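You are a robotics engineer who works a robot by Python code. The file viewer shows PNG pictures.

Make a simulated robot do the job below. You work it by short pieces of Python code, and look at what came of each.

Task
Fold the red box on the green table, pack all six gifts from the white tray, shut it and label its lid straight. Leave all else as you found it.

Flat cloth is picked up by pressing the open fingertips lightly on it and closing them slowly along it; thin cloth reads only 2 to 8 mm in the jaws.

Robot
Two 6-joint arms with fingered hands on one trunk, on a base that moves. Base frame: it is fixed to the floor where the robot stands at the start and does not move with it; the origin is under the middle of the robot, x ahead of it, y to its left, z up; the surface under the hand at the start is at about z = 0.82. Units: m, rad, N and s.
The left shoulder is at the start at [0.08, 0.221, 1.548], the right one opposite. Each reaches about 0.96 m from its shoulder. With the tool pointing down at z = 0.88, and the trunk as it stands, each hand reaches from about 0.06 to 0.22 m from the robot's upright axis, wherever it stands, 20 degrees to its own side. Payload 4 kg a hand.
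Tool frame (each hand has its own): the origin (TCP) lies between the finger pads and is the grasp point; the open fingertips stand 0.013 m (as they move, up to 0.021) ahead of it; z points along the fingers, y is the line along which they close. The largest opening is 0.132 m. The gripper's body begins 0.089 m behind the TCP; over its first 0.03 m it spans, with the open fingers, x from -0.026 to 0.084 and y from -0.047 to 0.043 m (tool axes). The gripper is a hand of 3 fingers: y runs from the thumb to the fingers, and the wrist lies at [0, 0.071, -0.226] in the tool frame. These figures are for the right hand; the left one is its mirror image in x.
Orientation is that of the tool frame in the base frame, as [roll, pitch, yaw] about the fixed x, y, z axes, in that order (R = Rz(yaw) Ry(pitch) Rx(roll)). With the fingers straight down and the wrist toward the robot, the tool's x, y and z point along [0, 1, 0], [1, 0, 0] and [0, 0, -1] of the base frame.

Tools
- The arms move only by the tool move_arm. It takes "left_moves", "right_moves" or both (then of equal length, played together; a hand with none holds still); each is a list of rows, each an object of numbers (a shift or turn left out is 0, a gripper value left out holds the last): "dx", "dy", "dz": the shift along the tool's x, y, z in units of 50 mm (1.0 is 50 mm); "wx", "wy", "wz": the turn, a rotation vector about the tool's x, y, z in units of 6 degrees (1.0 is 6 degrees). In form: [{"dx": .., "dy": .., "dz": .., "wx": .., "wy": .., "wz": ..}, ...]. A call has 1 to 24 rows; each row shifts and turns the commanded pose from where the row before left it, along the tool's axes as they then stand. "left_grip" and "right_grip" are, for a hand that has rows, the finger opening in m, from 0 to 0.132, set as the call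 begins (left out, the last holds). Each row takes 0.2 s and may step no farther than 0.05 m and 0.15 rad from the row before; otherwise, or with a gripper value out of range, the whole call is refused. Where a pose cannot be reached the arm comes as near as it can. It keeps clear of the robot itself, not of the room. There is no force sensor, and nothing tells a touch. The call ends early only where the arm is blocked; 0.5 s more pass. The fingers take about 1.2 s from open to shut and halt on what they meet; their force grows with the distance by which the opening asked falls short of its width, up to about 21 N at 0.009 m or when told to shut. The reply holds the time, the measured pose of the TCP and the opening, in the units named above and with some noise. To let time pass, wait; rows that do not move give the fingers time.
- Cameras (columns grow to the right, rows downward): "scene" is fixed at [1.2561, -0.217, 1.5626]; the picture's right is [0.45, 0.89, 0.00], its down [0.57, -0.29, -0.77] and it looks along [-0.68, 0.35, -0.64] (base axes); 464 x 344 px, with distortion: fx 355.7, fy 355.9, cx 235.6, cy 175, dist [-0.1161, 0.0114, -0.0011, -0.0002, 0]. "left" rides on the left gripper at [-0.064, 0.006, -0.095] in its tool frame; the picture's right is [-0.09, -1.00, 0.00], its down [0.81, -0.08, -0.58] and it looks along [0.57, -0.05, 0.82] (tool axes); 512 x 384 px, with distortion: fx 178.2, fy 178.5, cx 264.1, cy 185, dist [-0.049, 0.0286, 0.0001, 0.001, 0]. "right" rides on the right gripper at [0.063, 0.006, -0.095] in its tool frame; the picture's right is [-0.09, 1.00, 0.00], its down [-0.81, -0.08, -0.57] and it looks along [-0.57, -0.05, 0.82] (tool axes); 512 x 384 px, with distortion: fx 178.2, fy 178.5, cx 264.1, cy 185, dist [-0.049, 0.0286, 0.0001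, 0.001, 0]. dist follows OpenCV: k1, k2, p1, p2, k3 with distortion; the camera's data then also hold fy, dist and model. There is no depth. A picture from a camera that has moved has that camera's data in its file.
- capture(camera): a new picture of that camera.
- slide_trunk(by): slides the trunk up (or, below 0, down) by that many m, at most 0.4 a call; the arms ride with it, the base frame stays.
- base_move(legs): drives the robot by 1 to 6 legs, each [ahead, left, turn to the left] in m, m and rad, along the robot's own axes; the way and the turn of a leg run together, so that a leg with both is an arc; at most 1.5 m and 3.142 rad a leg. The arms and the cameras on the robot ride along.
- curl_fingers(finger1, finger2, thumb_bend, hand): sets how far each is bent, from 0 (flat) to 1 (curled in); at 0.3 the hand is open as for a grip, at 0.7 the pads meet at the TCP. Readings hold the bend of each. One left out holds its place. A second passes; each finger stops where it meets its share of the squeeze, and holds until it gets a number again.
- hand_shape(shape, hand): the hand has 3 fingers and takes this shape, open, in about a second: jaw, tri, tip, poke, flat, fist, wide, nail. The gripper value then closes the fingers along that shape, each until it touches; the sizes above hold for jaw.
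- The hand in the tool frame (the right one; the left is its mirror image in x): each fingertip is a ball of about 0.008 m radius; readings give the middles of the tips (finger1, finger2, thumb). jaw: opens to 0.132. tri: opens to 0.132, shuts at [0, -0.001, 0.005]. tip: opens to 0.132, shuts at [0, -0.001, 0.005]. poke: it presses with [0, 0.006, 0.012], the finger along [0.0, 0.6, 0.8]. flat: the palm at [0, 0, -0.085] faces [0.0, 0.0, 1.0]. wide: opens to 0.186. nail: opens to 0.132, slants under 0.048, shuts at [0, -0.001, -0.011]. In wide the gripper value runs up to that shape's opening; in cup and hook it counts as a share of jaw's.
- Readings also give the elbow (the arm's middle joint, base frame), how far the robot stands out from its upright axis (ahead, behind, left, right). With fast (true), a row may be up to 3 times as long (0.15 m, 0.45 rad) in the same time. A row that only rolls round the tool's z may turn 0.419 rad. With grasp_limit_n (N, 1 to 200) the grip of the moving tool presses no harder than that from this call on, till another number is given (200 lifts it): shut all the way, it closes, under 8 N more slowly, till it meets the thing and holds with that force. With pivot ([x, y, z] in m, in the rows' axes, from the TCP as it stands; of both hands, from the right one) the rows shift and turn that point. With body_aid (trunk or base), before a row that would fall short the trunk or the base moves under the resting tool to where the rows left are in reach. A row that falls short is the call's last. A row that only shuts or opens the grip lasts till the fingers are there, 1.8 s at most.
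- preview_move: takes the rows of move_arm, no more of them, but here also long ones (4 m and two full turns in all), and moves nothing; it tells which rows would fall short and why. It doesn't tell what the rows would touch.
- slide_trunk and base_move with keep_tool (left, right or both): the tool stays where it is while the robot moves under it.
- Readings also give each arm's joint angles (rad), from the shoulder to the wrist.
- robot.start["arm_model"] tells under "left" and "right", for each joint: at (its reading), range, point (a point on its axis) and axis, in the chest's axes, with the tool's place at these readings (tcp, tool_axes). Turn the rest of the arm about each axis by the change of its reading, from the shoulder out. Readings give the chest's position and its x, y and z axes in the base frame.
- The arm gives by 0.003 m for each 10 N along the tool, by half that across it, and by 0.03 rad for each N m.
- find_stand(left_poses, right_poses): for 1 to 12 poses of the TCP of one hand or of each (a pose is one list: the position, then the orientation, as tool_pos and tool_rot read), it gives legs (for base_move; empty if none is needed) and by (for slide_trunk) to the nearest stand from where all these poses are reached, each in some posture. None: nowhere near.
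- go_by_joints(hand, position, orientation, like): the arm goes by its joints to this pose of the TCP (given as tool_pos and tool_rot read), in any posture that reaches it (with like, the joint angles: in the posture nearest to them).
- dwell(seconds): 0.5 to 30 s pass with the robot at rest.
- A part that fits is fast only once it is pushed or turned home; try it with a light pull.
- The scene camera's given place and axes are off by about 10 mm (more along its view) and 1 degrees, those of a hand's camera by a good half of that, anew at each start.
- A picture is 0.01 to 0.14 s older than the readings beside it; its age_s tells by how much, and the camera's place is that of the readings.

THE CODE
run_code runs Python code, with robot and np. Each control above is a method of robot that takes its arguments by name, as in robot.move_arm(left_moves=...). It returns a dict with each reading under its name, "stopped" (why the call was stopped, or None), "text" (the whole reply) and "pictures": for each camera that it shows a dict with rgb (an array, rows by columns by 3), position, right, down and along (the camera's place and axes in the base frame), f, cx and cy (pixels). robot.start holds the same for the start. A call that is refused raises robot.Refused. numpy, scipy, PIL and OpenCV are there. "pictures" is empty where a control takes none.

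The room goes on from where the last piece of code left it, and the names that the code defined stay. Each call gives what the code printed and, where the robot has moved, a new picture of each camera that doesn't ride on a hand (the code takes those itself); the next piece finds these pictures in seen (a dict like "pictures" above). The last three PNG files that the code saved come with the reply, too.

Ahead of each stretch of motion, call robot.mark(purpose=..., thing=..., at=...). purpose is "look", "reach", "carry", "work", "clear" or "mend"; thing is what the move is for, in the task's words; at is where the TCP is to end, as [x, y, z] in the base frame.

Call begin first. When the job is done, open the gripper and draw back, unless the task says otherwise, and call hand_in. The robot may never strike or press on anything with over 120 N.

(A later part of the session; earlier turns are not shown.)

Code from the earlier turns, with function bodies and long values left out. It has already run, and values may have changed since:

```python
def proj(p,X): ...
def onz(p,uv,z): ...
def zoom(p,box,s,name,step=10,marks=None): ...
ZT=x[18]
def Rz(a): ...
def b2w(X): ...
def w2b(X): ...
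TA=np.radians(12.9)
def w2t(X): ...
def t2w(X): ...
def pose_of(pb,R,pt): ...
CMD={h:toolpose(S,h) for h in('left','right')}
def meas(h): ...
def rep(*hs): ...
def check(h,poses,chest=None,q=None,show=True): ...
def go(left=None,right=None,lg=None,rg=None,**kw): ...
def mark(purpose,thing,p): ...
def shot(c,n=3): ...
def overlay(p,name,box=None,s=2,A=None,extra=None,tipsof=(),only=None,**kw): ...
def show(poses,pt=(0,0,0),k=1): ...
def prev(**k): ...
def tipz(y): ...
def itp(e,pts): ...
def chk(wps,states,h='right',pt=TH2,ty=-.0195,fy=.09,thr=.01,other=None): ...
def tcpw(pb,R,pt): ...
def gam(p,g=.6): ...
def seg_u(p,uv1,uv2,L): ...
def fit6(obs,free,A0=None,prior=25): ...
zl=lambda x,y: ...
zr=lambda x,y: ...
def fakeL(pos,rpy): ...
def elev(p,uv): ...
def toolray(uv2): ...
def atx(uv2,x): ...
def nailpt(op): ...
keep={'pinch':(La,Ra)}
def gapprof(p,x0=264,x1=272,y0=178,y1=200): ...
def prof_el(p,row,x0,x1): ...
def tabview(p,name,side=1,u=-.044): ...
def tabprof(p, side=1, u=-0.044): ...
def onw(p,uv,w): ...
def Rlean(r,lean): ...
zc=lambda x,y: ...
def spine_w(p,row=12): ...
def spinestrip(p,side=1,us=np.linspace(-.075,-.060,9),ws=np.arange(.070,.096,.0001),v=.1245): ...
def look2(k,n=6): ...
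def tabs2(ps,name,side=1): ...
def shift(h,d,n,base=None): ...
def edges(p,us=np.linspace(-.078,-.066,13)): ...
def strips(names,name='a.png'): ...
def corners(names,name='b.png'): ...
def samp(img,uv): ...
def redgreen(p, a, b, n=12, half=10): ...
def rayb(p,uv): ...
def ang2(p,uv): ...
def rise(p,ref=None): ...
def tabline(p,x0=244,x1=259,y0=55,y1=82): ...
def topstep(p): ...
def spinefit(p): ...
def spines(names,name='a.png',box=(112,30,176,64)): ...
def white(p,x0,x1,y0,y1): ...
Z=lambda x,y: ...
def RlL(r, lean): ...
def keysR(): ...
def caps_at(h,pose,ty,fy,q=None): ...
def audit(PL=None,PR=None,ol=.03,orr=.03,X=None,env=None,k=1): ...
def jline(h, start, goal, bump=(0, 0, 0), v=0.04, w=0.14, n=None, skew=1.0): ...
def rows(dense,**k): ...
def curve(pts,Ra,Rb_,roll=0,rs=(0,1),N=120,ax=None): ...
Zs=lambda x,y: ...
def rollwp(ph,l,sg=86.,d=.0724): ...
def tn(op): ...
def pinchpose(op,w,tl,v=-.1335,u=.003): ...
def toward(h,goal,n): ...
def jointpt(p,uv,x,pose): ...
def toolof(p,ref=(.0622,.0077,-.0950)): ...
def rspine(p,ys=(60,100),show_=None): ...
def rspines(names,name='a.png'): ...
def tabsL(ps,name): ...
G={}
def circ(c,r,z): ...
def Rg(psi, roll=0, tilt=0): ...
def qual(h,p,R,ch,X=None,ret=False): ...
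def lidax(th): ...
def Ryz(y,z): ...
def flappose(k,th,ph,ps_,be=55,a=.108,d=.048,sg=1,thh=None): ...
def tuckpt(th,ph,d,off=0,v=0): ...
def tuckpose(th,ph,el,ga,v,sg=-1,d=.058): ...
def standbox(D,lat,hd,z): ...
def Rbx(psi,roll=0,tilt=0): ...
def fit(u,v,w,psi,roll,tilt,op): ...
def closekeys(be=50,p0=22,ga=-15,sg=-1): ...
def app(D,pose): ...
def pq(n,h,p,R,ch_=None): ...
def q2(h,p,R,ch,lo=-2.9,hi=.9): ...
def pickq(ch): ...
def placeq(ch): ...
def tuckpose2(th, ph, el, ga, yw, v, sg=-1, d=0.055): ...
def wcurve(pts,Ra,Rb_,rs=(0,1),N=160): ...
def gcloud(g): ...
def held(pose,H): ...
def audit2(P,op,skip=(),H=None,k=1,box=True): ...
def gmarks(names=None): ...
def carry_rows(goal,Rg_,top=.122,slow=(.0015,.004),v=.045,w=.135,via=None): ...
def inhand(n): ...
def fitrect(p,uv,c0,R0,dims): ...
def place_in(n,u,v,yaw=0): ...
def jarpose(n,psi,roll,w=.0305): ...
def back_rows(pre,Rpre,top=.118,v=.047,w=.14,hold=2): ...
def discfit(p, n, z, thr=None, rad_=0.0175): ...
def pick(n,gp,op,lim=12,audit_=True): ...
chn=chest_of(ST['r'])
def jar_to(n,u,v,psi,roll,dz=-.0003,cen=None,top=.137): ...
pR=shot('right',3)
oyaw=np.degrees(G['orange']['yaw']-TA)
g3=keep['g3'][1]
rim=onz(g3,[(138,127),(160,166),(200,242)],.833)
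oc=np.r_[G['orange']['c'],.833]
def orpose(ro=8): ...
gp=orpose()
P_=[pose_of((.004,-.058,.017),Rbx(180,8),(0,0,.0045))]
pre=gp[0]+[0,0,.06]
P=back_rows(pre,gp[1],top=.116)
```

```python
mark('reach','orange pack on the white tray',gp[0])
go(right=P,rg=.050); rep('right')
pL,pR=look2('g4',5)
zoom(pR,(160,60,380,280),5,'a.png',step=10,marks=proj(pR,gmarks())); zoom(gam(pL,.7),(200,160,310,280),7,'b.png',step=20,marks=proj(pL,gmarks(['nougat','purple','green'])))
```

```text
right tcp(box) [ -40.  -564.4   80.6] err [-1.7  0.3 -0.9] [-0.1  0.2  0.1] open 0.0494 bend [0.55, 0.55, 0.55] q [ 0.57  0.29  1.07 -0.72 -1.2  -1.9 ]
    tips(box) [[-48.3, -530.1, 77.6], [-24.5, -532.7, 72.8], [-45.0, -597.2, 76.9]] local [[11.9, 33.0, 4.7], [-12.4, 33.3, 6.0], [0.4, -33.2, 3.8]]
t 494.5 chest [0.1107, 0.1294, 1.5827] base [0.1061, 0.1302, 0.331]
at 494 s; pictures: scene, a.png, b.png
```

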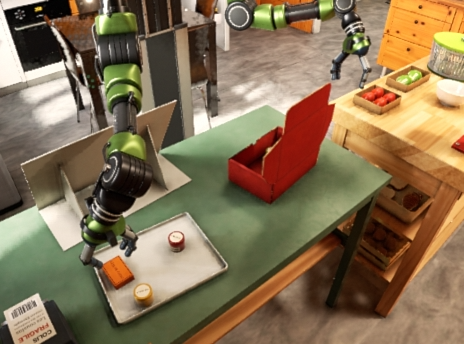

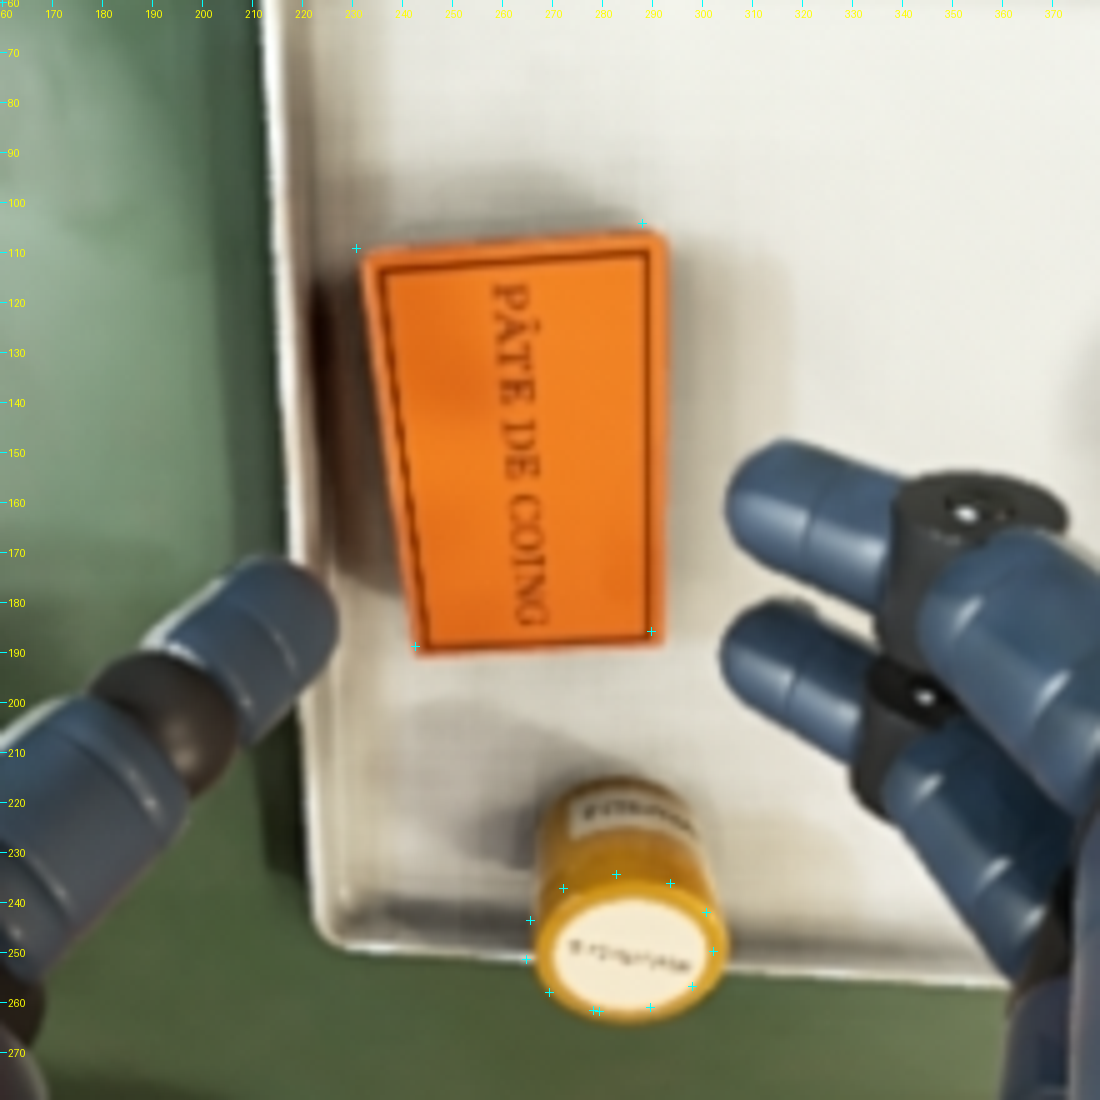

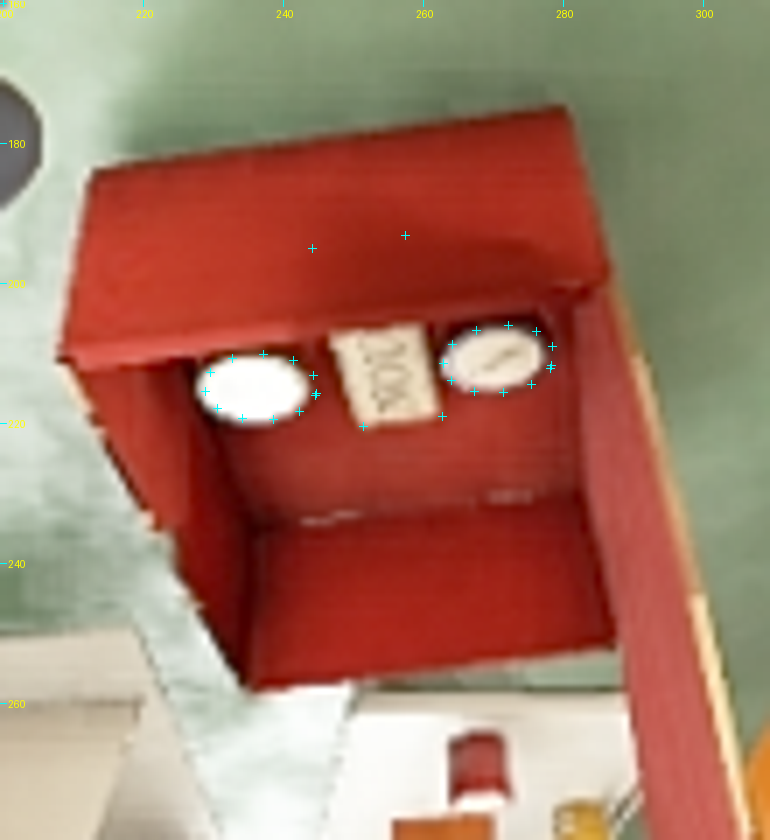

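```python
C2=onz(pR,[(231.5,110.5),(292.3,106),(292,188.5),(242,191)],.8418); sd=np.linalg.norm(C2-np.roll(C2,1,0),axis=1); e=C2[2]+C2[3]-C2[0]-C2[1]; print(np.round(C2.mean(0),4),sd.round(4),np.degrees(np.arctan2(e[1],e[0])))
G['orange'].update(c=(C2.mean(0)[:2]*.7+G['orange']['c']*.3),dy=.0495,dx=.076,yaw=np.arctan2(e[1],e[0])); oyaw=np.degrees(G['orange']['yaw']-TA)
print('rim inner',np.round((onz(pR,[(216,100),(219,160)],.833)-np.r_[G['orange']['c'],.833])@Rz(G['orange']['yaw'])*1000,1))
gp=orpose(); gp=(gp[0]+[0,0,.0005],gp[1]); pick('orange',gp,.058)
```

```text
[ 0.6972 -0.2437  0.8418] [0.0765 0.0505 0.0766 0.0508] 13.294658322179819
rim inner [[-46.4 -38.8   0. ]
 [  7.6 -45.5   0. ]]
right 5 rows: ik err 0.0000 margin 0.65 max step 0.10 stand clear 0.070 (row 0) min|q6| 1.03 end q [ 0.56  0.42  0.68 -0.82 -1.03 -1.67]
{'rim': (-0.001, 'th2', 4)}
right tcp(box) [ -38.3 -563.1   21.2] err [-1.7  0.9 -0.8] [ 0.1  0.2 -0. ] open 0.0466 bend [0.56, 0.56, 0.56] q [ 0.57  0.4   0.71 -0.81 -1.03 -1.69]
    tips(box) [[-46.2, -530.6, 18.5], [-22.6, -534.0, 15.3], [-43.7, -593.5, 18.1]] local [[12.0, 31.0, 4.5], [-12.1, 31.0, 4.3], [0.5, -30.9, 3.2]]
t 497.4 chest [0.1108, 0.1295, 1.5827] base [0.1061, 0.1302, 0.331]
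at 497 s; pictures: scene, a.png
```

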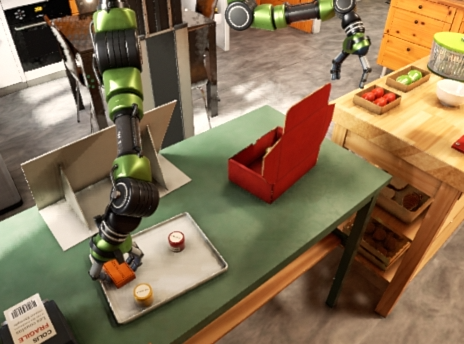

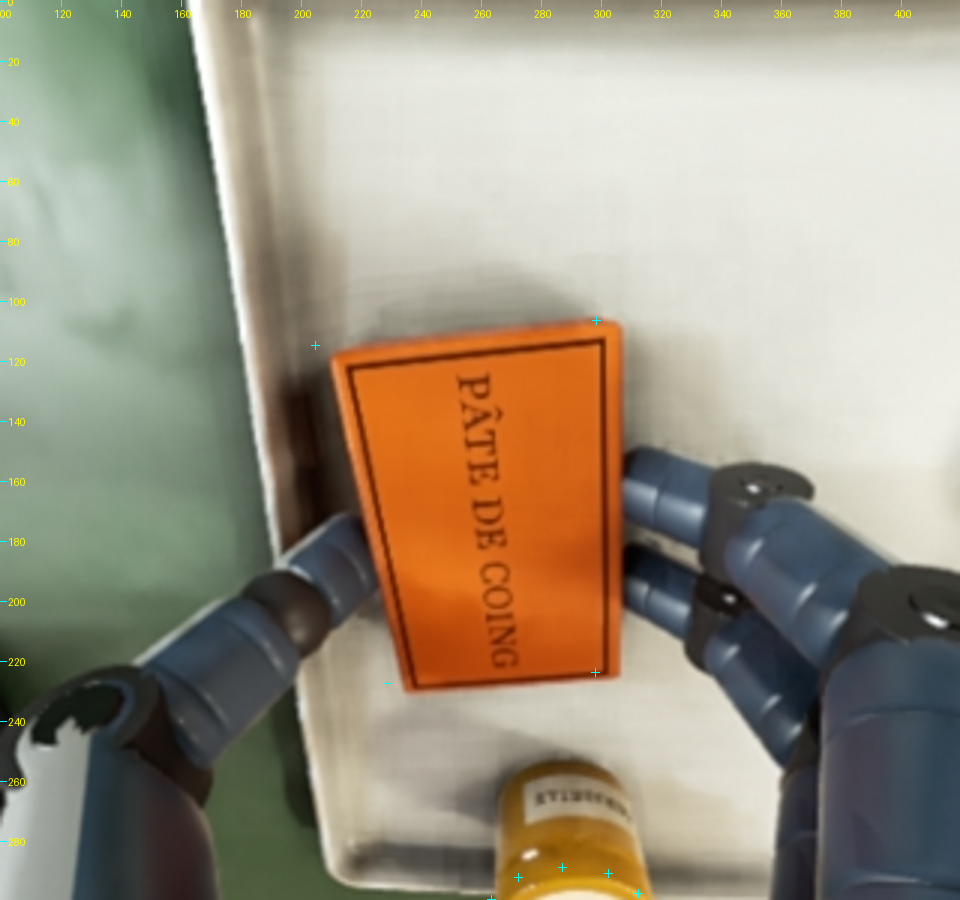

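```python
p=keep['horange']; C2=onz(p,[(209.8,117.8),(306.3,107),(305.5,225.5),(233.5,230.3)],.8418); sd=np.linalg.norm(C2-np.roll(C2,1,0),axis=1); e=C2[2]+C2[3]-C2[0]-C2[1]; pm,Rm=meas('right'); cen=(C2.mean(0)-pm)@Rm
print(np.round(cen*1000,1),sd.round(4),np.degrees(np.arctan2(e[1],e[0])))
cen[1]=.0003; G['orange'].update(c=(CMD['right'][0]+CMD['right'][1]@cen)[:2],dy=.05)
n='orange'; H=inhand(n); H=np.vstack([H,H-np.array([0,0,.01])@CMD['right'][1]]); p0,R0=CMD['right']; Rp=Rbx(180,8); pp=b2w((.003,-.062,0))-Rp@cen; pp[2]=p0[2]-.0003; print(np.round(w2b(pp)*1000,1))
ts=w2t(p0); top=.124
pts=[p0+[0,0,.003],np.r_[p0[:2],ZT+.075],t2w([.615,ts[1]+.06,ZT+top-.014]),b2w((-.008,-.22,top)),b2w((.001,-.11,top-.002)),np.r_[pp[:2],ZT+.095],pp+[0,0,.04],pp+[0,0,.012]]
P=[(pts[0],R0)]+rows(wcurve(pts,R0,Rp,rs=(.12,.8)),v=.042,w=.135)+[(pp+[0,0,.005],Rp),(pp+[0,0,.0015],Rp),(pp,Rp)]
check('right',P); audit2(P[2:-3],.047,skip=(n,),H=H); show(P); prev(right=P)
```

```text
[ 1.1  1.1 -1.1] [0.0772 0.0512 0.0774 0.0518] 13.988156753385873
[  3.3 -61.   21.7]
right 24 rows: ik err 0.0000 margin 0.37 max step 0.21 stand clear 0.047 (row 13) min|q6| 0.79 end q [-0.61  0.07  1.17 -0.66 -0.79 -2.27]
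{'box': (0.013, 'th1', 18), 'nougat': (0.028, 'f1b', 18), 'held-box': (0.015, '', 18), 'held-nougat': (0.008, '', 18)}
[[-37, -564, 25], [-37, -564, 43], [-37, -563, 78], [-40, -532, 102], [-41, -493, 111], [-39, -460, 114], [-36, -429, 117], [-33, -401, 119], [-29, -374, 120], [-25, -347, 122], [-21, -320, 123], [-17, -292, 123], [-13, -264, 124], [-10, -235, 124], [-6, -203, 124], [-3, -165, 124], [0, -124, 123], [2, -85, 115], [3, -61, 87], [3, -61, 52], [3, -61, 34], [3, -61, 27], [3, -61, 23], [3, -61, 22]]
every row is in reach
right
at 497 s; pictures: scene
```

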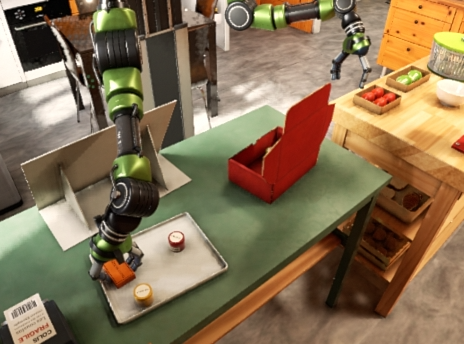

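```python
pts=[p0+[0,0,.003],np.r_[p0[:2],ZT+.075],t2w([.615,ts[1]+.06,ZT+top-.014]),b2w((-.008,-.22,top)),b2w((.001,-.11,top)),np.r_[pp[:2],ZT+.116]]
A_=rows(wcurve(pts,R0,Rp,rs=(.12,.92)),v=.042,w=.135)
P=[(pts[0],R0)]+A_+[(np.r_[pp[:2],ZT+z],Rp) for z in(.098,.07,.046)]+[(pp+[0,0,z],Rp) for z in(.011,.004,.001,0)]
check('right',P); audit2(P[2:-3],.047,skip=(n,),H=H); show(P[-12:]); print(len(P))
mark('carry','orange pack into the red box',pp)
go(right=P); rep('right'); pR=shot('right',3); keep['porange']=pR
place_in('orange',.003,-.063,90); G['orange']['top']=.8415
overlay(gam(pR,.7),'a.png',s=2,extra=gmarks(['purple','nougat','green','orange']))
```

```text
right 26 rows: ik err 0.0000 margin 0.40 max step 0.21 stand clear 0.047 (row 13) min|q6| 0.79 end q [-0.61  0.07  1.17 -0.66 -0.79 -2.27]
{'box': (0.013, 'th1', 20), 'nougat': (0.027, 'f1b', 20), 'held-box': (0.014, '', 20), 'held-nougat': (0.007, '', 20)}
[[-5, -192, 124], [-2, -153, 124], [1, -113, 124], [3, -79, 120], [3, -61, 116], [3, -61, 98], [3, -61, 70], [3, -61, 46], [3, -61, 33], [3, -61, 26], [3, -61, 23], [3, -61, 22]]
26
right tcp(box) [  2.2 -60.5  21.3] err [-1.1  0.6 -0.4] [ 0.   0.4 -0.2] open 0.0459 bend [0.56, 0.56, 0.56] q [-0.6   0.05  1.19 -0.65 -0.79 -2.27]
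    tips(box) [[-28.8, -72.9, 18.7], [-28.8, -49.0, 15.6], [33.1, -61.5, 18.0]] local [[12.0, 31.0, 4.5], [-12.1, 31.0, 4.3], [0.5, -30.9, 3.2]]
t 504.5 chest [0.1093, 0.1305, 1.5827] base [0.1061, 0.1302, 0.331]
at 504 s; pictures: scene, a.png
```

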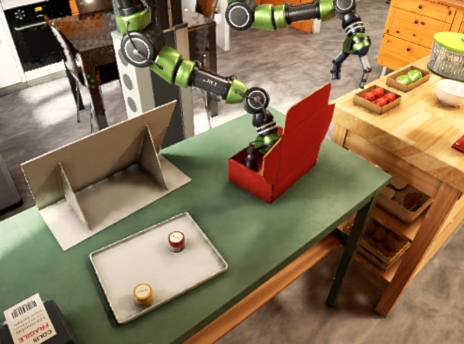

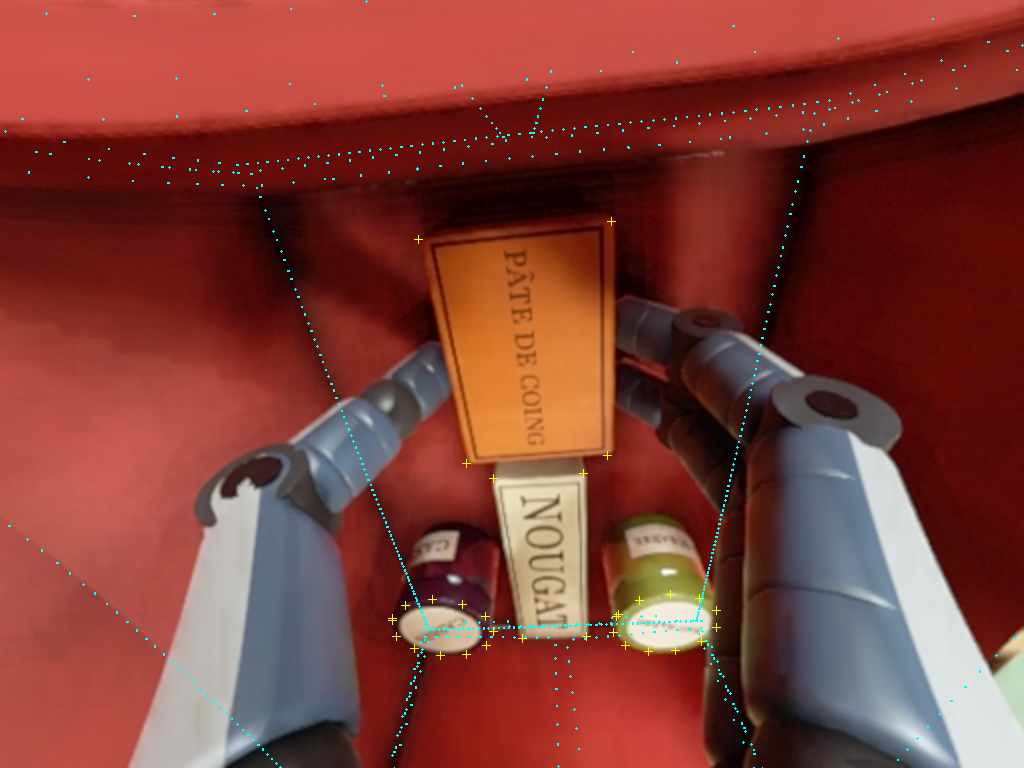

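```python
G['orange']['c']=b2w((.002,-.0625,0))[:2]; G['purple']['c']=b2w((.045,.044,0))[:2]
for psi in(80,95,110):
    gp=jarpose('yellow',psi,-13,w=.033); pq(psi,'right',*gp,chn); audit2([gp],.052,skip=('yellow',),box=False)
for psi,ro,v in((90,-13,-.026),(96,-13,-.026),(90,-13,-.04)):
    P_=[pose_of((.0535,v,.033),Rbx(psi,ro),(0,0,.0045))]; pq((psi,ro),'right',*P_[0],chn); audit2(P_+[(P_[0][0]+[0,0,z],P_[0][1]) for z in(.02,.04,.06,.09)],.048)
gp=jarpose('yellow',100,-13,w=.033); pre=gp[0]+[0,0,.055]
def back_rows(pre,Rpre,top=.118,v=.047,w=.14,hold=2):
    p0,R0=CMD['right']; b=w2b(p0); ts=w2t(pre)
    pts=[p0,np.r_[p0[:2],ZT+.08],b2w((b[0]*.7,b[1]-.03,top-.004)),b2w((b[0]*.2-.005,-.18,top)),t2w([ts[0]+(.6-ts[0])*.4,ts[1]+.11,ZT+top-.004]),pre]
    d=np.r_[0,np.cumsum(np.linalg.norm(np.diff(np.array(pts),axis=0),axis=1))]
    return [CMD['right']]*hold+rows(wcurve(pts,R0,Rpre,rs=(d[2]/d[-1]*.9,.95)),v=v,w=w)
P=back_rows(pre,gp[1],top=.12); q=check('right',P); audit2(P[:8],.058,skip=('orange',)); audit2(P[8:],.058); show(P); prev(right=P)
```

```text
80                     [ 0.5   0.46  0.65 -0.84 -0.91 -1.24] elb 0.404 stand 0.099
{'rim': (0.015, 'f1b', 0)}
95                     [ 0.54  0.4   0.75 -0.77 -0.74 -1.54] elb 0.385 stand 0.080
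{'rim': (0.018, 'th2', 0)}
110                    [ 0.59  0.38  0.79 -0.6  -0.58 -1.91] elb 0.377 stand 0.070
{'rim': (0.013, 'th2', 0)}
(90, -13)              [-0.66  0.38  0.79 -0.68 -1.48 -0.7 ] elb 0.294 stand 0.112
{'box': (0.008, 'f1b', 0), 'purple': (0.001, 'f0b', 0), 'nougat': (0.015, 'f0b', 0), 'orange': (0.02, 'th2', 0)}
(96, -13)              [-0.66  0.34  0.84 -0.71 -1.44 -0.79] elb 0.286 stand 0.105
{'box': (0.011, 'f1b', 0), 'purple': (0.004, 'f0b', 0), 'nougat': (0.012, 'f0b', 0), 'orange': (0.023, 'th2', 0)}
(90, -13)              [-0.63  0.34  0.84 -0.69 -1.48 -0.73] elb 0.289 stand 0.104
{'box': (0.008, 'f1b', 0), 'purple': (0.014, 'f0b', 0), 'nougat': (0.015, 'f0b', 0), 'orange': (0.015, 'f0b', 0)}
right 19 rows: ik err 0.0000 margin 0.48 max step 0.16 stand clear 0.041 (row 8) min|q6| 0.78 end q [ 0.55  0.3   1.08 -0.59 -0.86 -1.84]
{'box': (0.005, 'f1b', 0), 'nougat': (0.03, 'f1b', 0)}
{'yellow': (0.038, 'f0b', 10)}
[[3, -61, 22], [3, -61, 22], [3, -61, 41], [3, -61, 79], [3, -85, 114], [-1, -128, 119], [-4, -171, 120], [-4, -208, 120], [-3, -241, 120], [0, -273, 120], [3, -304, 119], [7, -335, 119], [12, -366, 118], [17, -398, 117], [24, -432, 116], [32, -470, 114], [43, -512, 106], [53, -547, 97], [59, -565, 92]]
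every row is in reach
right
at 504 s; pictures: scene
```

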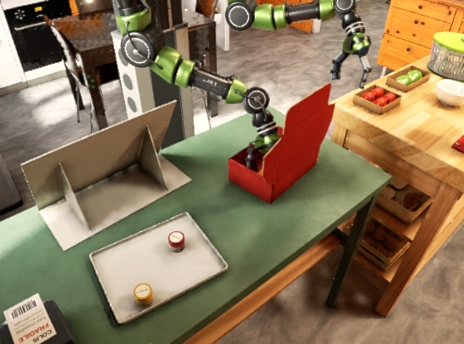

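```python
mark('reach','yellow jar on the white tray',gp[0])
go(right=P,rg=.058); rep('right')
pL,pR=look2('g5',4); x,e=discfit(pR,'yellow',.8617); print(x,e,G['yellow']['c'])
zoom(pR,(140,40,400,260),4,'a.png',step=20,marks=proj(pR,gmarks())); zoom(gam(pL,.7),(200,160,310,280),7,'b.png',step=20,marks=proj(pL,gmarks(['nougat','purple','green','orange'])))
```

```text
right tcp(box) [  59.7 -565.4   93.6] err [ 0.2 -0.7  1.2] [0.1 0.3 0.3] open 0.0577 bend [0.53, 0.53, 0.52] q [ 0.56  0.29  1.1  -0.58 -0.87 -1.86]
    tips(box) [[48.3, -528.8, 85.9], [71.2, -528.3, 92.1], [61.9, -603.6, 89.6]] local [[11.8, 36.9, 5.3], [-11.9, 36.8, 4.3], [-0.2, -38.2, 4.1]]
t 510.2 chest [0.1096, 0.1285, 1.5821] base [0.1061, 0.1302, 0.331]
[ 0.7907 -0.2034  0.016 ] 0.00023072054983679785 [ 0.7915 -0.2067]
at 510 s; pictures: scene, a.png, b.png
```

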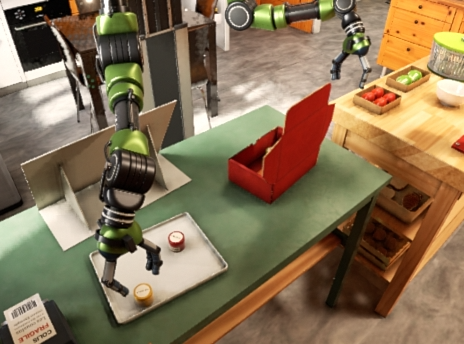

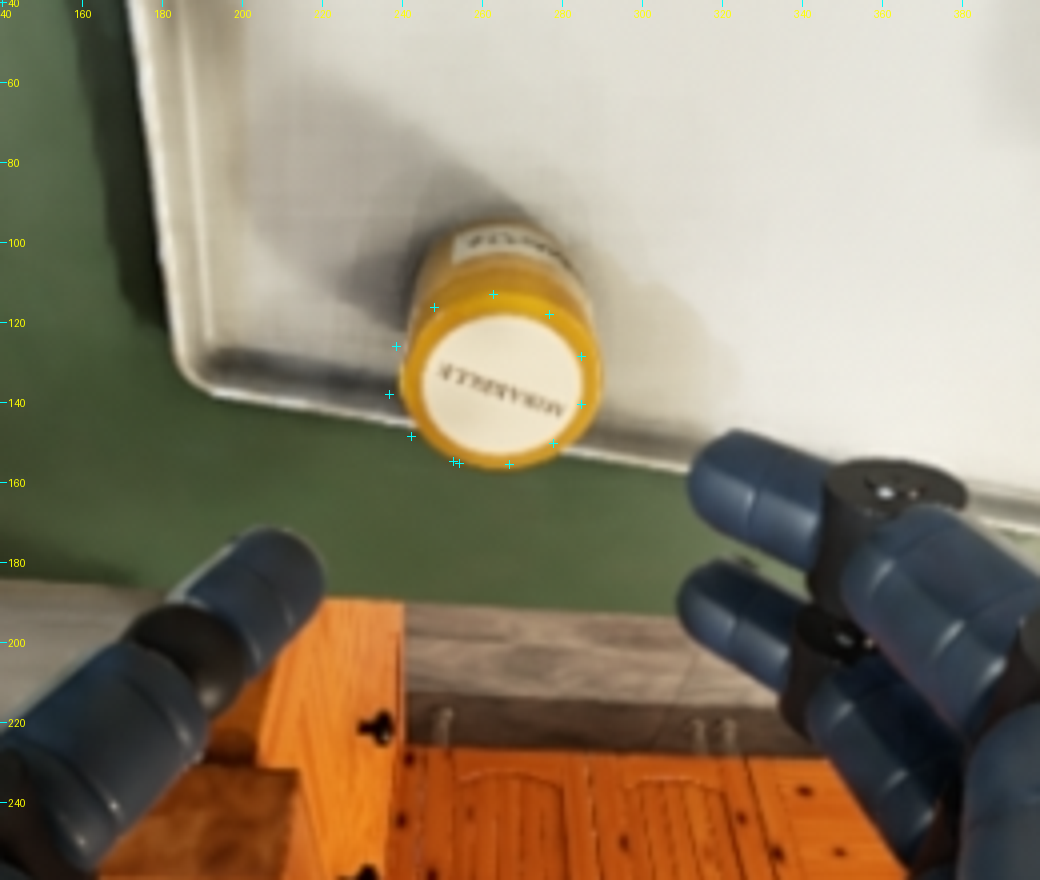

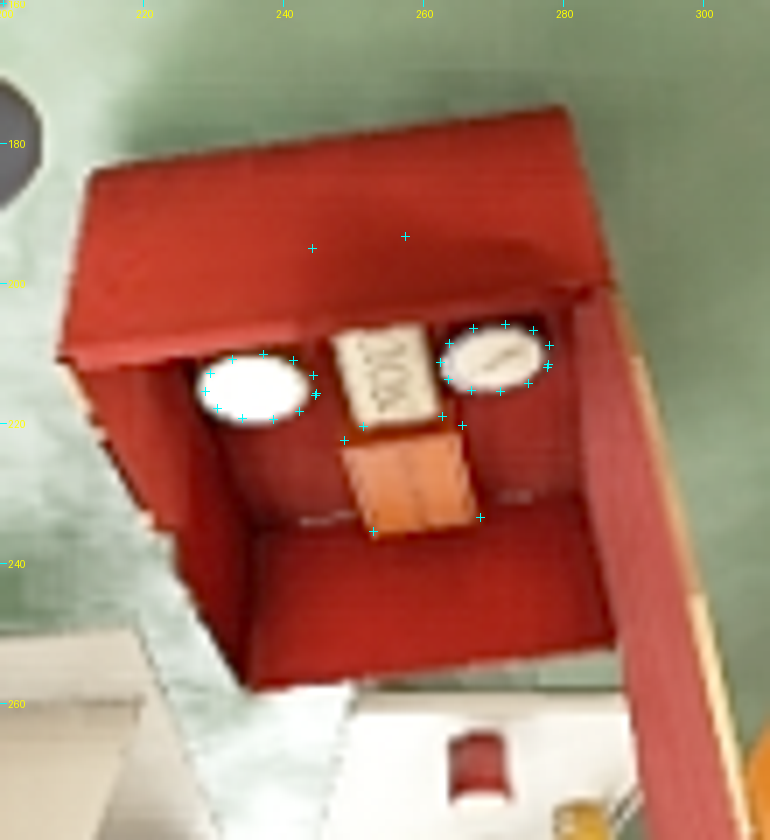

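```python
G['orange']['c']=b2w((.0015,-.0645,0))[:2]; G['yellow']['c']=np.array([.791,-.2045])
gp=jarpose('yellow',100,-13,w=.033); gp=(gp[0]-gp[1]@[0,.001,0],gp[1]); pick('yellow',gp,.052)
P,cen=jar_to('yellow',.0535,-.033,94,-13)
```

```text
right 5 rows: ik err 0.0000 margin 0.74 max step 0.08 stand clear 0.071 (row 2) min|q6| 0.69 end q [ 0.55  0.38  0.78 -0.73 -0.69 -1.65]
{'rim': (0.016, 'th2', 4)}
right tcp(box) [  59.5 -562.8   37.4] err [-0.3  0.7  0. ] [0.1 0.3 0.3] open 0.034 bend [0.59, 0.6, 0.6] q [ 0.56  0.37  0.8  -0.71 -0.7  -1.67]
    tips(box) [[47.9, -538.0, 29.1], [71.8, -538.2, 35.2], [60.5, -588.4, 34.5]] local [[12.5, 25.1, 5.7], [-12.2, 24.2, 5.0], [0.4, -25.6, 2.8]]
t 513.1 chest [0.1096, 0.1286, 1.5821] base [0.1061, 0.1302, 0.331]
place [ 52.6 -34.9  37.1]
right 21 rows: ik err 0.0000 margin 0.33 max step 0.20 stand clear 0.051 (row 7) min|q6| 0.71 end q [-0.64  0.34  0.84 -0.7  -1.45 -0.77]
{'box': (0.01, 'f1b', 14), 'purple': (0.02, 'f0b', 15), 'nougat': (0.02, 'f0b', 15), 'orange': (0.02, 'f0b', 15), 'held-box': (0.008, '', 14), 'held-purple': (0.037, '', 14), 'held-nougat': (0.017, '', 15), 'held-orange': (0.007, '', 15)}
[[60, -564, 40], [60, -564, 59], [58, -559, 94], [45, -523, 111], [34, -483, 119], [25, -442, 124], [17, -401, 128], [10, -360, 131], [5, -318, 134], [2, -276, 135], [4, -233, 137], [10, -192, 137], [22, -151, 137], [34, -111, 135], [44, -71, 127], [52, -38, 103], [53, -35, 68], [53, -35, 49], [53, -35, 42], [53, -35, 39], [53, -35, 37]]
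every row is in reach
right
at 513 s; pictures: scene, a.png
```

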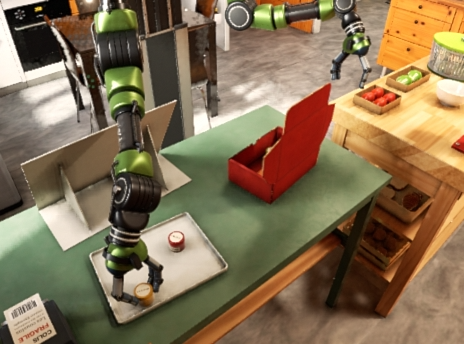

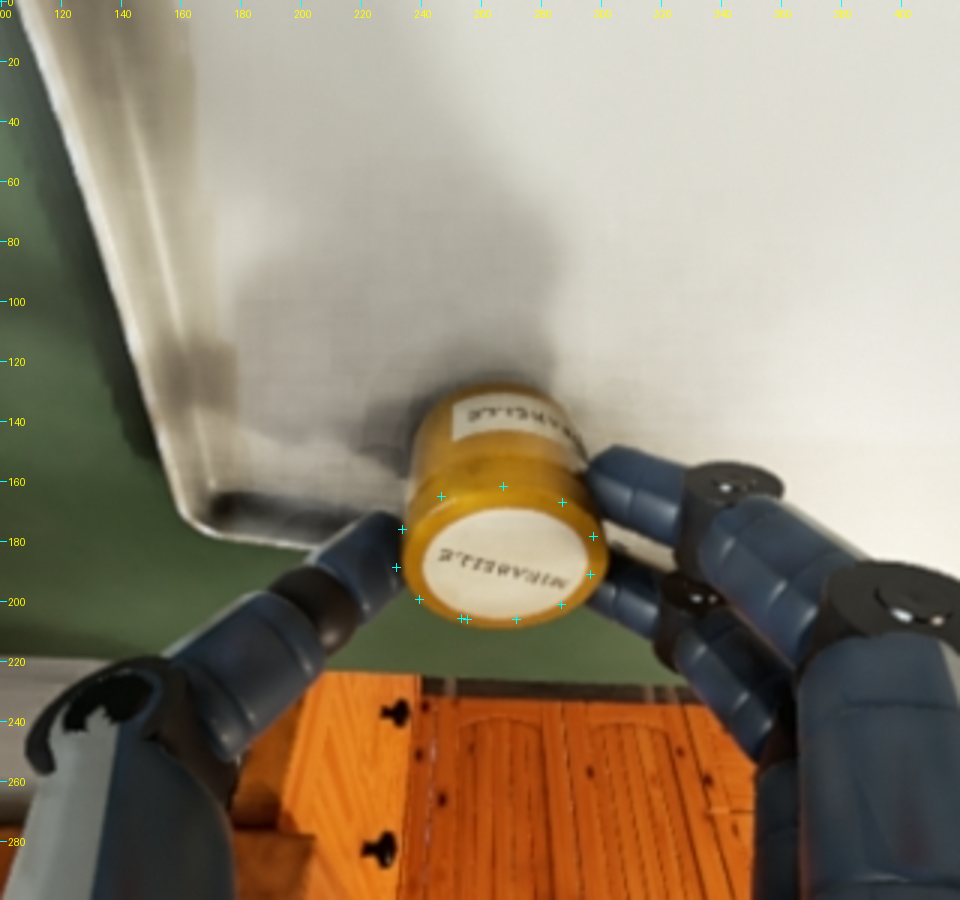

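```python
mark('carry','yellow jar into the red box',P[-1][0])
go(right=P); rep('right'); pR=shot('right',3); keep['pyellow']=pR
place_in('yellow',.0535,-.033); G['yellow']['top']=.8615
overlay(gam(pR,.7),'a.png',s=2,extra=gmarks(['purple','nougat','green','orange','yellow']))
for psi in(75,90,105):
    gp=jarpose('red',psi,2,w=.033); pq(psi,'right',*gp,chn); audit2([gp],.052,skip=('red',),box=False)
for psi,ro,v in((90,2,-.033),(90,6,-.033),(84,2,-.033)):
    P_=[pose_of((-.049,v,.033),Rbx(psi,ro),(0,0,.0045))]; pq((psi,ro),'right',*P_[0],chn); audit2(P_+[(P_[0][0]+[0,0,z],P_[0][1]) for z in(.02,.04,.06,.09)],.048)
gp=jarpose('red',80,3,w=.033); pre=gp[0]+[0,0,.055]
P=back_rows(pre,gp[1],top=.122); q=check('right',P); audit2(P[:8],.048,skip=('yellow',)); audit2(P[8:],.048); show(P); prev(right=P)
```

```text
right tcp(box) [ 53.  -32.9  36.5] err [ 0.4  2.  -0.6] [-0.1  0.  -0. ] open 0.0335 bend [0.59, 0.61, 0.6] q [-0.65  0.32  0.87 -0.7  -1.46 -0.78]
    tips(box) [[39.9, -7.5, 29.4], [64.3, -8.9, 34.5], [55.7, -58.2, 32.9]] local [[12.6, 26.2, 4.3], [-12.2, 23.1, 4.8], [-0.1, -25.4, 3.8]]
t 517.6 chest [0.1089, 0.1309, 1.5825] base [0.1061, 0.1302, 0.331]
75                     [ 0.24  0.23  1.02 -0.7  -1.43 -1.29] elb 0.320 stand 0.055
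{'rim': (0.03, 'f0b', 0)}
90                     [ 0.23  0.17  1.1  -0.73 -1.29 -1.49] elb 0.300 stand 0.043
{'rim': (0.029, 'f1b', 0)}
105                    [ 0.24  0.12  1.17 -0.73 -1.13 -1.71] elb 0.280 stand 0.033
{'stand': (0.031, 'fore', 0), 'rim': (0.029, 'f1b', 0)}
(90, 2)                [-0.7   0.22  1.03 -0.52 -1.73 -0.88] elb 0.254 stand 0.096
{'box': (0.013, 'f0a', 0), 'green': (0.009, 'f1b', 0), 'nougat': (0.017, 'f1b', 0), 'orange': (0.019, 'th2', 0)}
(90, 6)                [-0.68  0.27  0.96 -0.5  -1.74 -0.93] elb 0.266 stand 0.097
{'box': (0.013, 'f0b', 0), 'green': (0.009, 'f1b', 0), 'nougat': (0.016, 'f1b', 0), 'orange': (0.019, 'th2', 0)}
(84, 2)                [-0.69  0.24  1.01 -0.48 -1.76 -0.8 ] elb 0.259 stand 0.096
{'box': (0.016, 'f0b', 0), 'green': (0.011, 'f0b', 0), 'nougat': (0.014, 'f1b', 0), 'orange': (0.019, 'f1b', 0)}
right 14 rows: ik err 0.0000 margin 0.30 max step 0.21 stand clear 0.055 (row 8) min|q6| 1.45 end q [ 0.23  0.17  1.27 -0.7  -1.54 -1.48]
{'box': (0.01, 'f1b', 0), 'purple': (0.011, 'f0b', 0), 'nougat': (0.013, 'f0b', 0), 'orange': (0.019, 'f0b', 0)}
{'red': (0.038, 'f1b', 5)}
[[53, -35, 37], [53, -35, 37], [53, -35, 56], [51, -38, 92], [37, -66, 118], [23, -106, 121], [13, -147, 122], [4, -188, 122], [0, -231, 121], [0, -273, 119], [-1, -315, 116], [-2, -357, 108], [-1, -392, 98], [-1, -410, 92]]
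every row is in reach
right
at 518 s; pictures: scene, a.png
```

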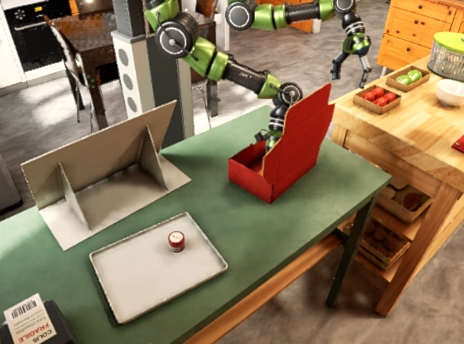

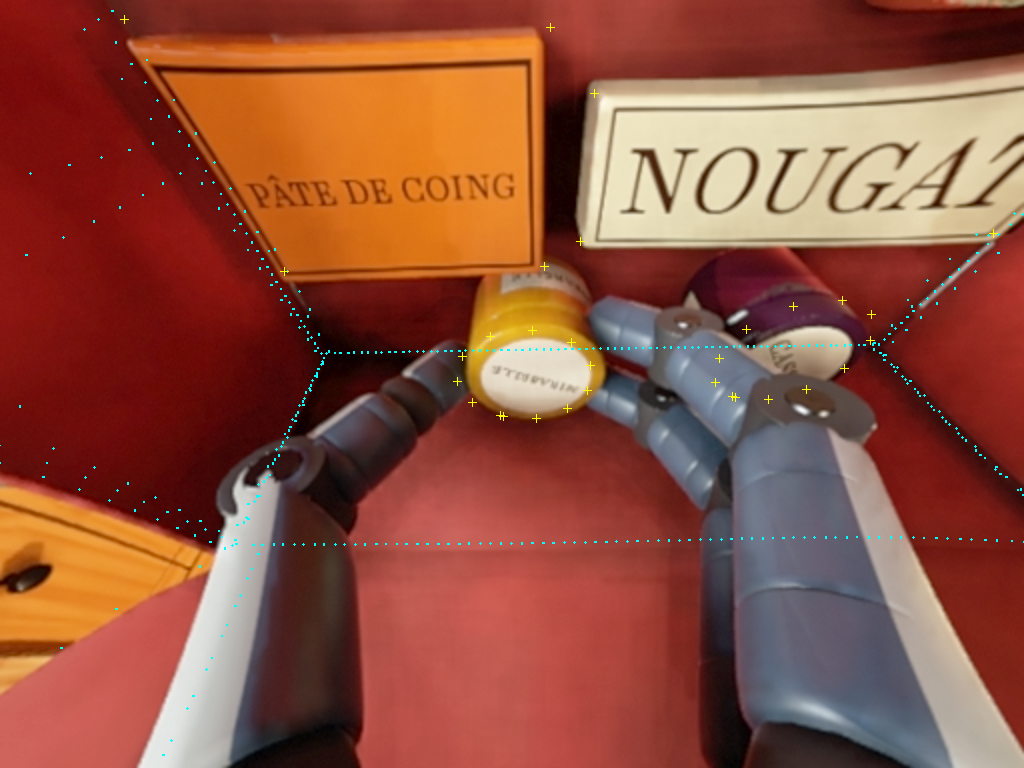

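```python
mark('reach','red jar on the white tray',gp[0])
go(right=P,rg=.049); rep('right')
pL,pR=look2('g6',4); x,e=discfit(pR,'red',.8617); print(x,e,G['red']['c'])
zoom(pR,(140,40,400,260),4,'a.png',step=20,marks=proj(pR,gmarks())); zoom(gam(pL,.7),(200,160,310,280),7,'b.png',step=20,marks=proj(pL,gmarks(['nougat','purple','green','orange','yellow'])))
```

```text
right tcp(box) [  -1.3 -410.7   94.6] err [-0.3 -1.   2.1] [-0.   0.3  0.1] open 0.0486 bend [0.55, 0.55, 0.55] q [ 0.24  0.16  1.29 -0.7  -1.55 -1.5 ]
    tips(box) [[-2.9, -376.3, 90.1], [20.3, -384.3, 89.8], [-12.3, -441.5, 90.3]] local [[12.2, 32.1, 5.2], [-12.3, 31.9, 4.1], [0.4, -32.7, 4.4]]
t 521.8 chest [0.1091, 0.1304, 1.5821] base [0.1061, 0.1302, 0.331]
[ 0.6784 -0.0848  0.016 ] 0.00020051260196842988 [ 0.677  -0.0852]
at 522 s; pictures: scene, a.png, b.png
```

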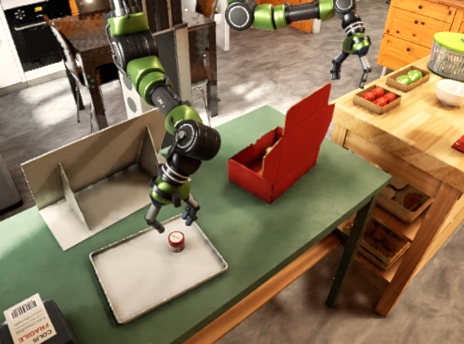

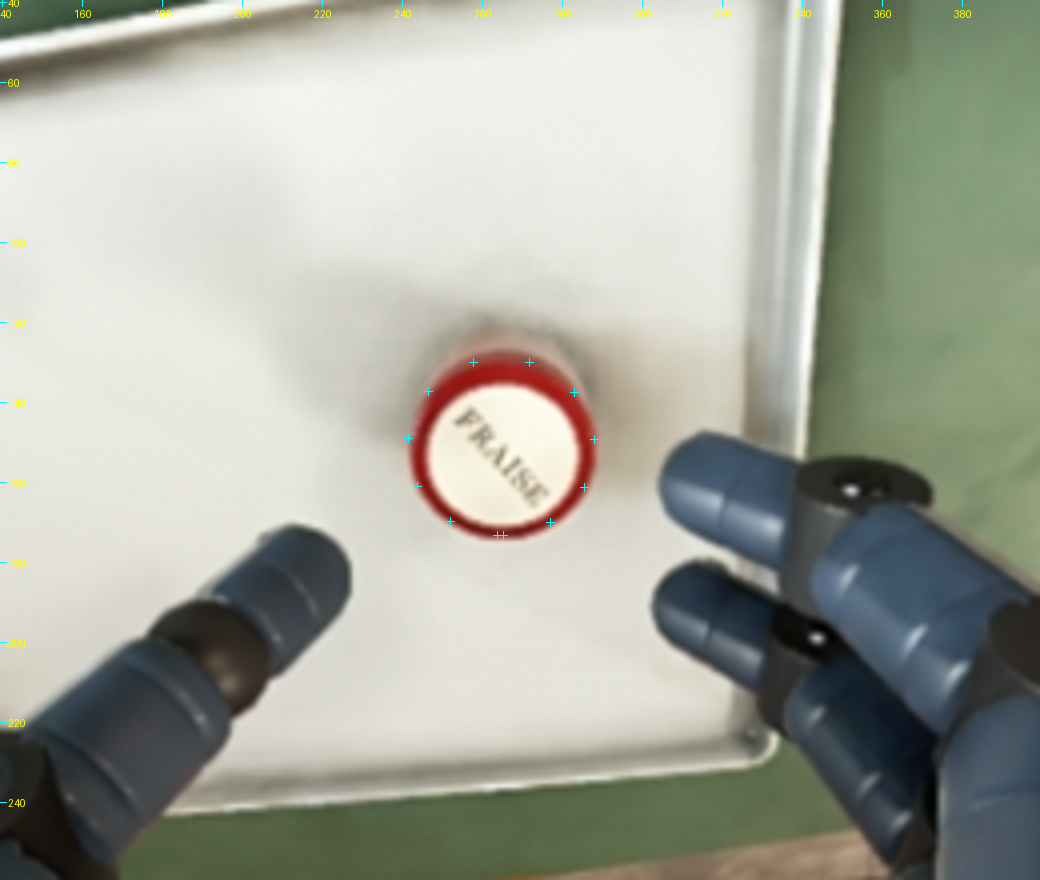

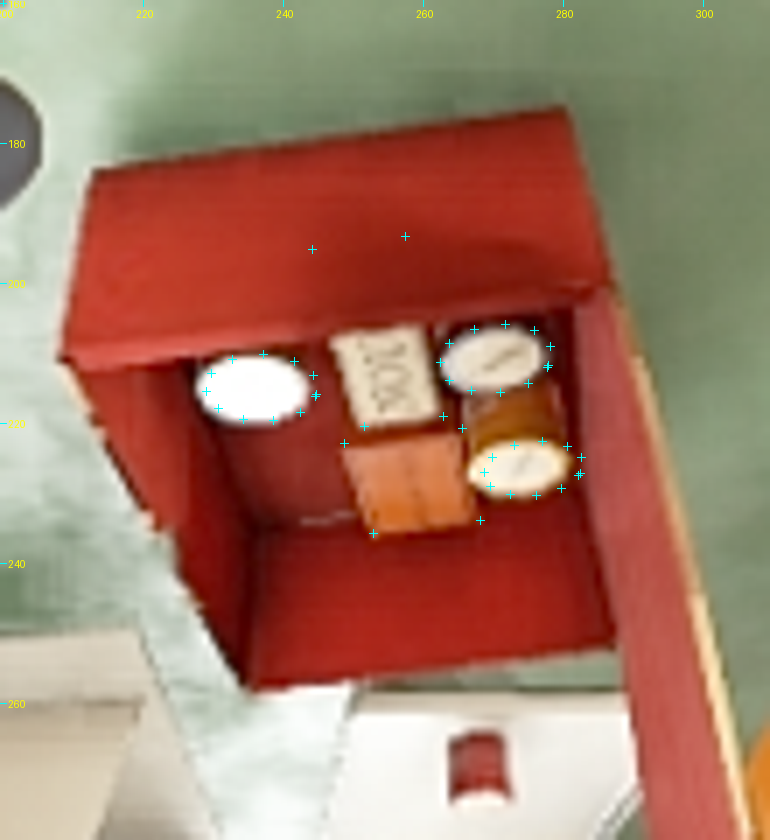

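```python
G['yellow']['c']=b2w((.050,-.033,0))[:2]; G['green']['c']=b2w((-.0435,.044,0))[:2]; G['red']['c']=np.array([.678,-.085])
gp=jarpose('red',80,3,w=.033); gp=(gp[0]-gp[1]@[0,.001,0],gp[1]); pick('red',gp,.049)
P,cen=jar_to('red',-.0475,-.032,87,3)
```

```text
right 5 rows: ik err 0.0000 margin 0.48 max step 0.07 stand clear 0.053 (row 4) min|q6| 1.40 end q [ 0.23  0.23  1.02 -0.71 -1.4  -1.36]
{'rim': (0.032, 'f0b', 4)}
right tcp(box) [  -0.2 -409.8   39.4] err [0.2 1.1 1.9] [-0.1  0.2  0.2] open 0.034 bend [0.59, 0.6, 0.6] q [ 0.24  0.22  1.04 -0.71 -1.4  -1.37]
    tips(box) [[-3.8, -381.5, 34.9], [19.1, -389.5, 34.2], [-8.2, -433.8, 35.9]] local [[12.1, 25.7, 5.1], [-12.1, 25.3, 4.5], [-0.2, -25.3, 3.6]]
t 524.7 chest [0.1092, 0.1304, 1.5821] base [0.1061, 0.1302, 0.331]
place [-47.4 -33.8  37.2]
right 18 rows: ik err 0.0000 margin 0.03 max step 0.14 stand clear 0.053 (row 0) min|q6| 1.40 end q [-0.69  0.25  0.99 -0.5  -1.74 -0.86]
{'box': (0.016, 'f0b', 12), 'green': (0.02, 'f0b', 12), 'nougat': (0.021, 'f1b', 12), 'orange': (0.021, 'f1b', 12), 'held-box': (0.014, '', 12), 'held-green': (0.035, '', 11), 'held-nougat': (0.017, '', 12), 'held-orange': (0.004, '', 12)}
[[0, -411, 40], [0, -411, 58], [0, -408, 91], [2, -374, 110], [2, -336, 120], [-2, -297, 128], [-8, -258, 133], [-15, -219, 136], [-21, -180, 137], [-26, -141, 136], [-33, -102, 135], [-40, -65, 125], [-47, -35, 101], [-47, -34, 67], [-47, -34, 49], [-47, -34, 42], [-47, -34, 39], [-47, -34, 37]]
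every row is in reach
right
at 525 s; pictures: scene, a.png
```

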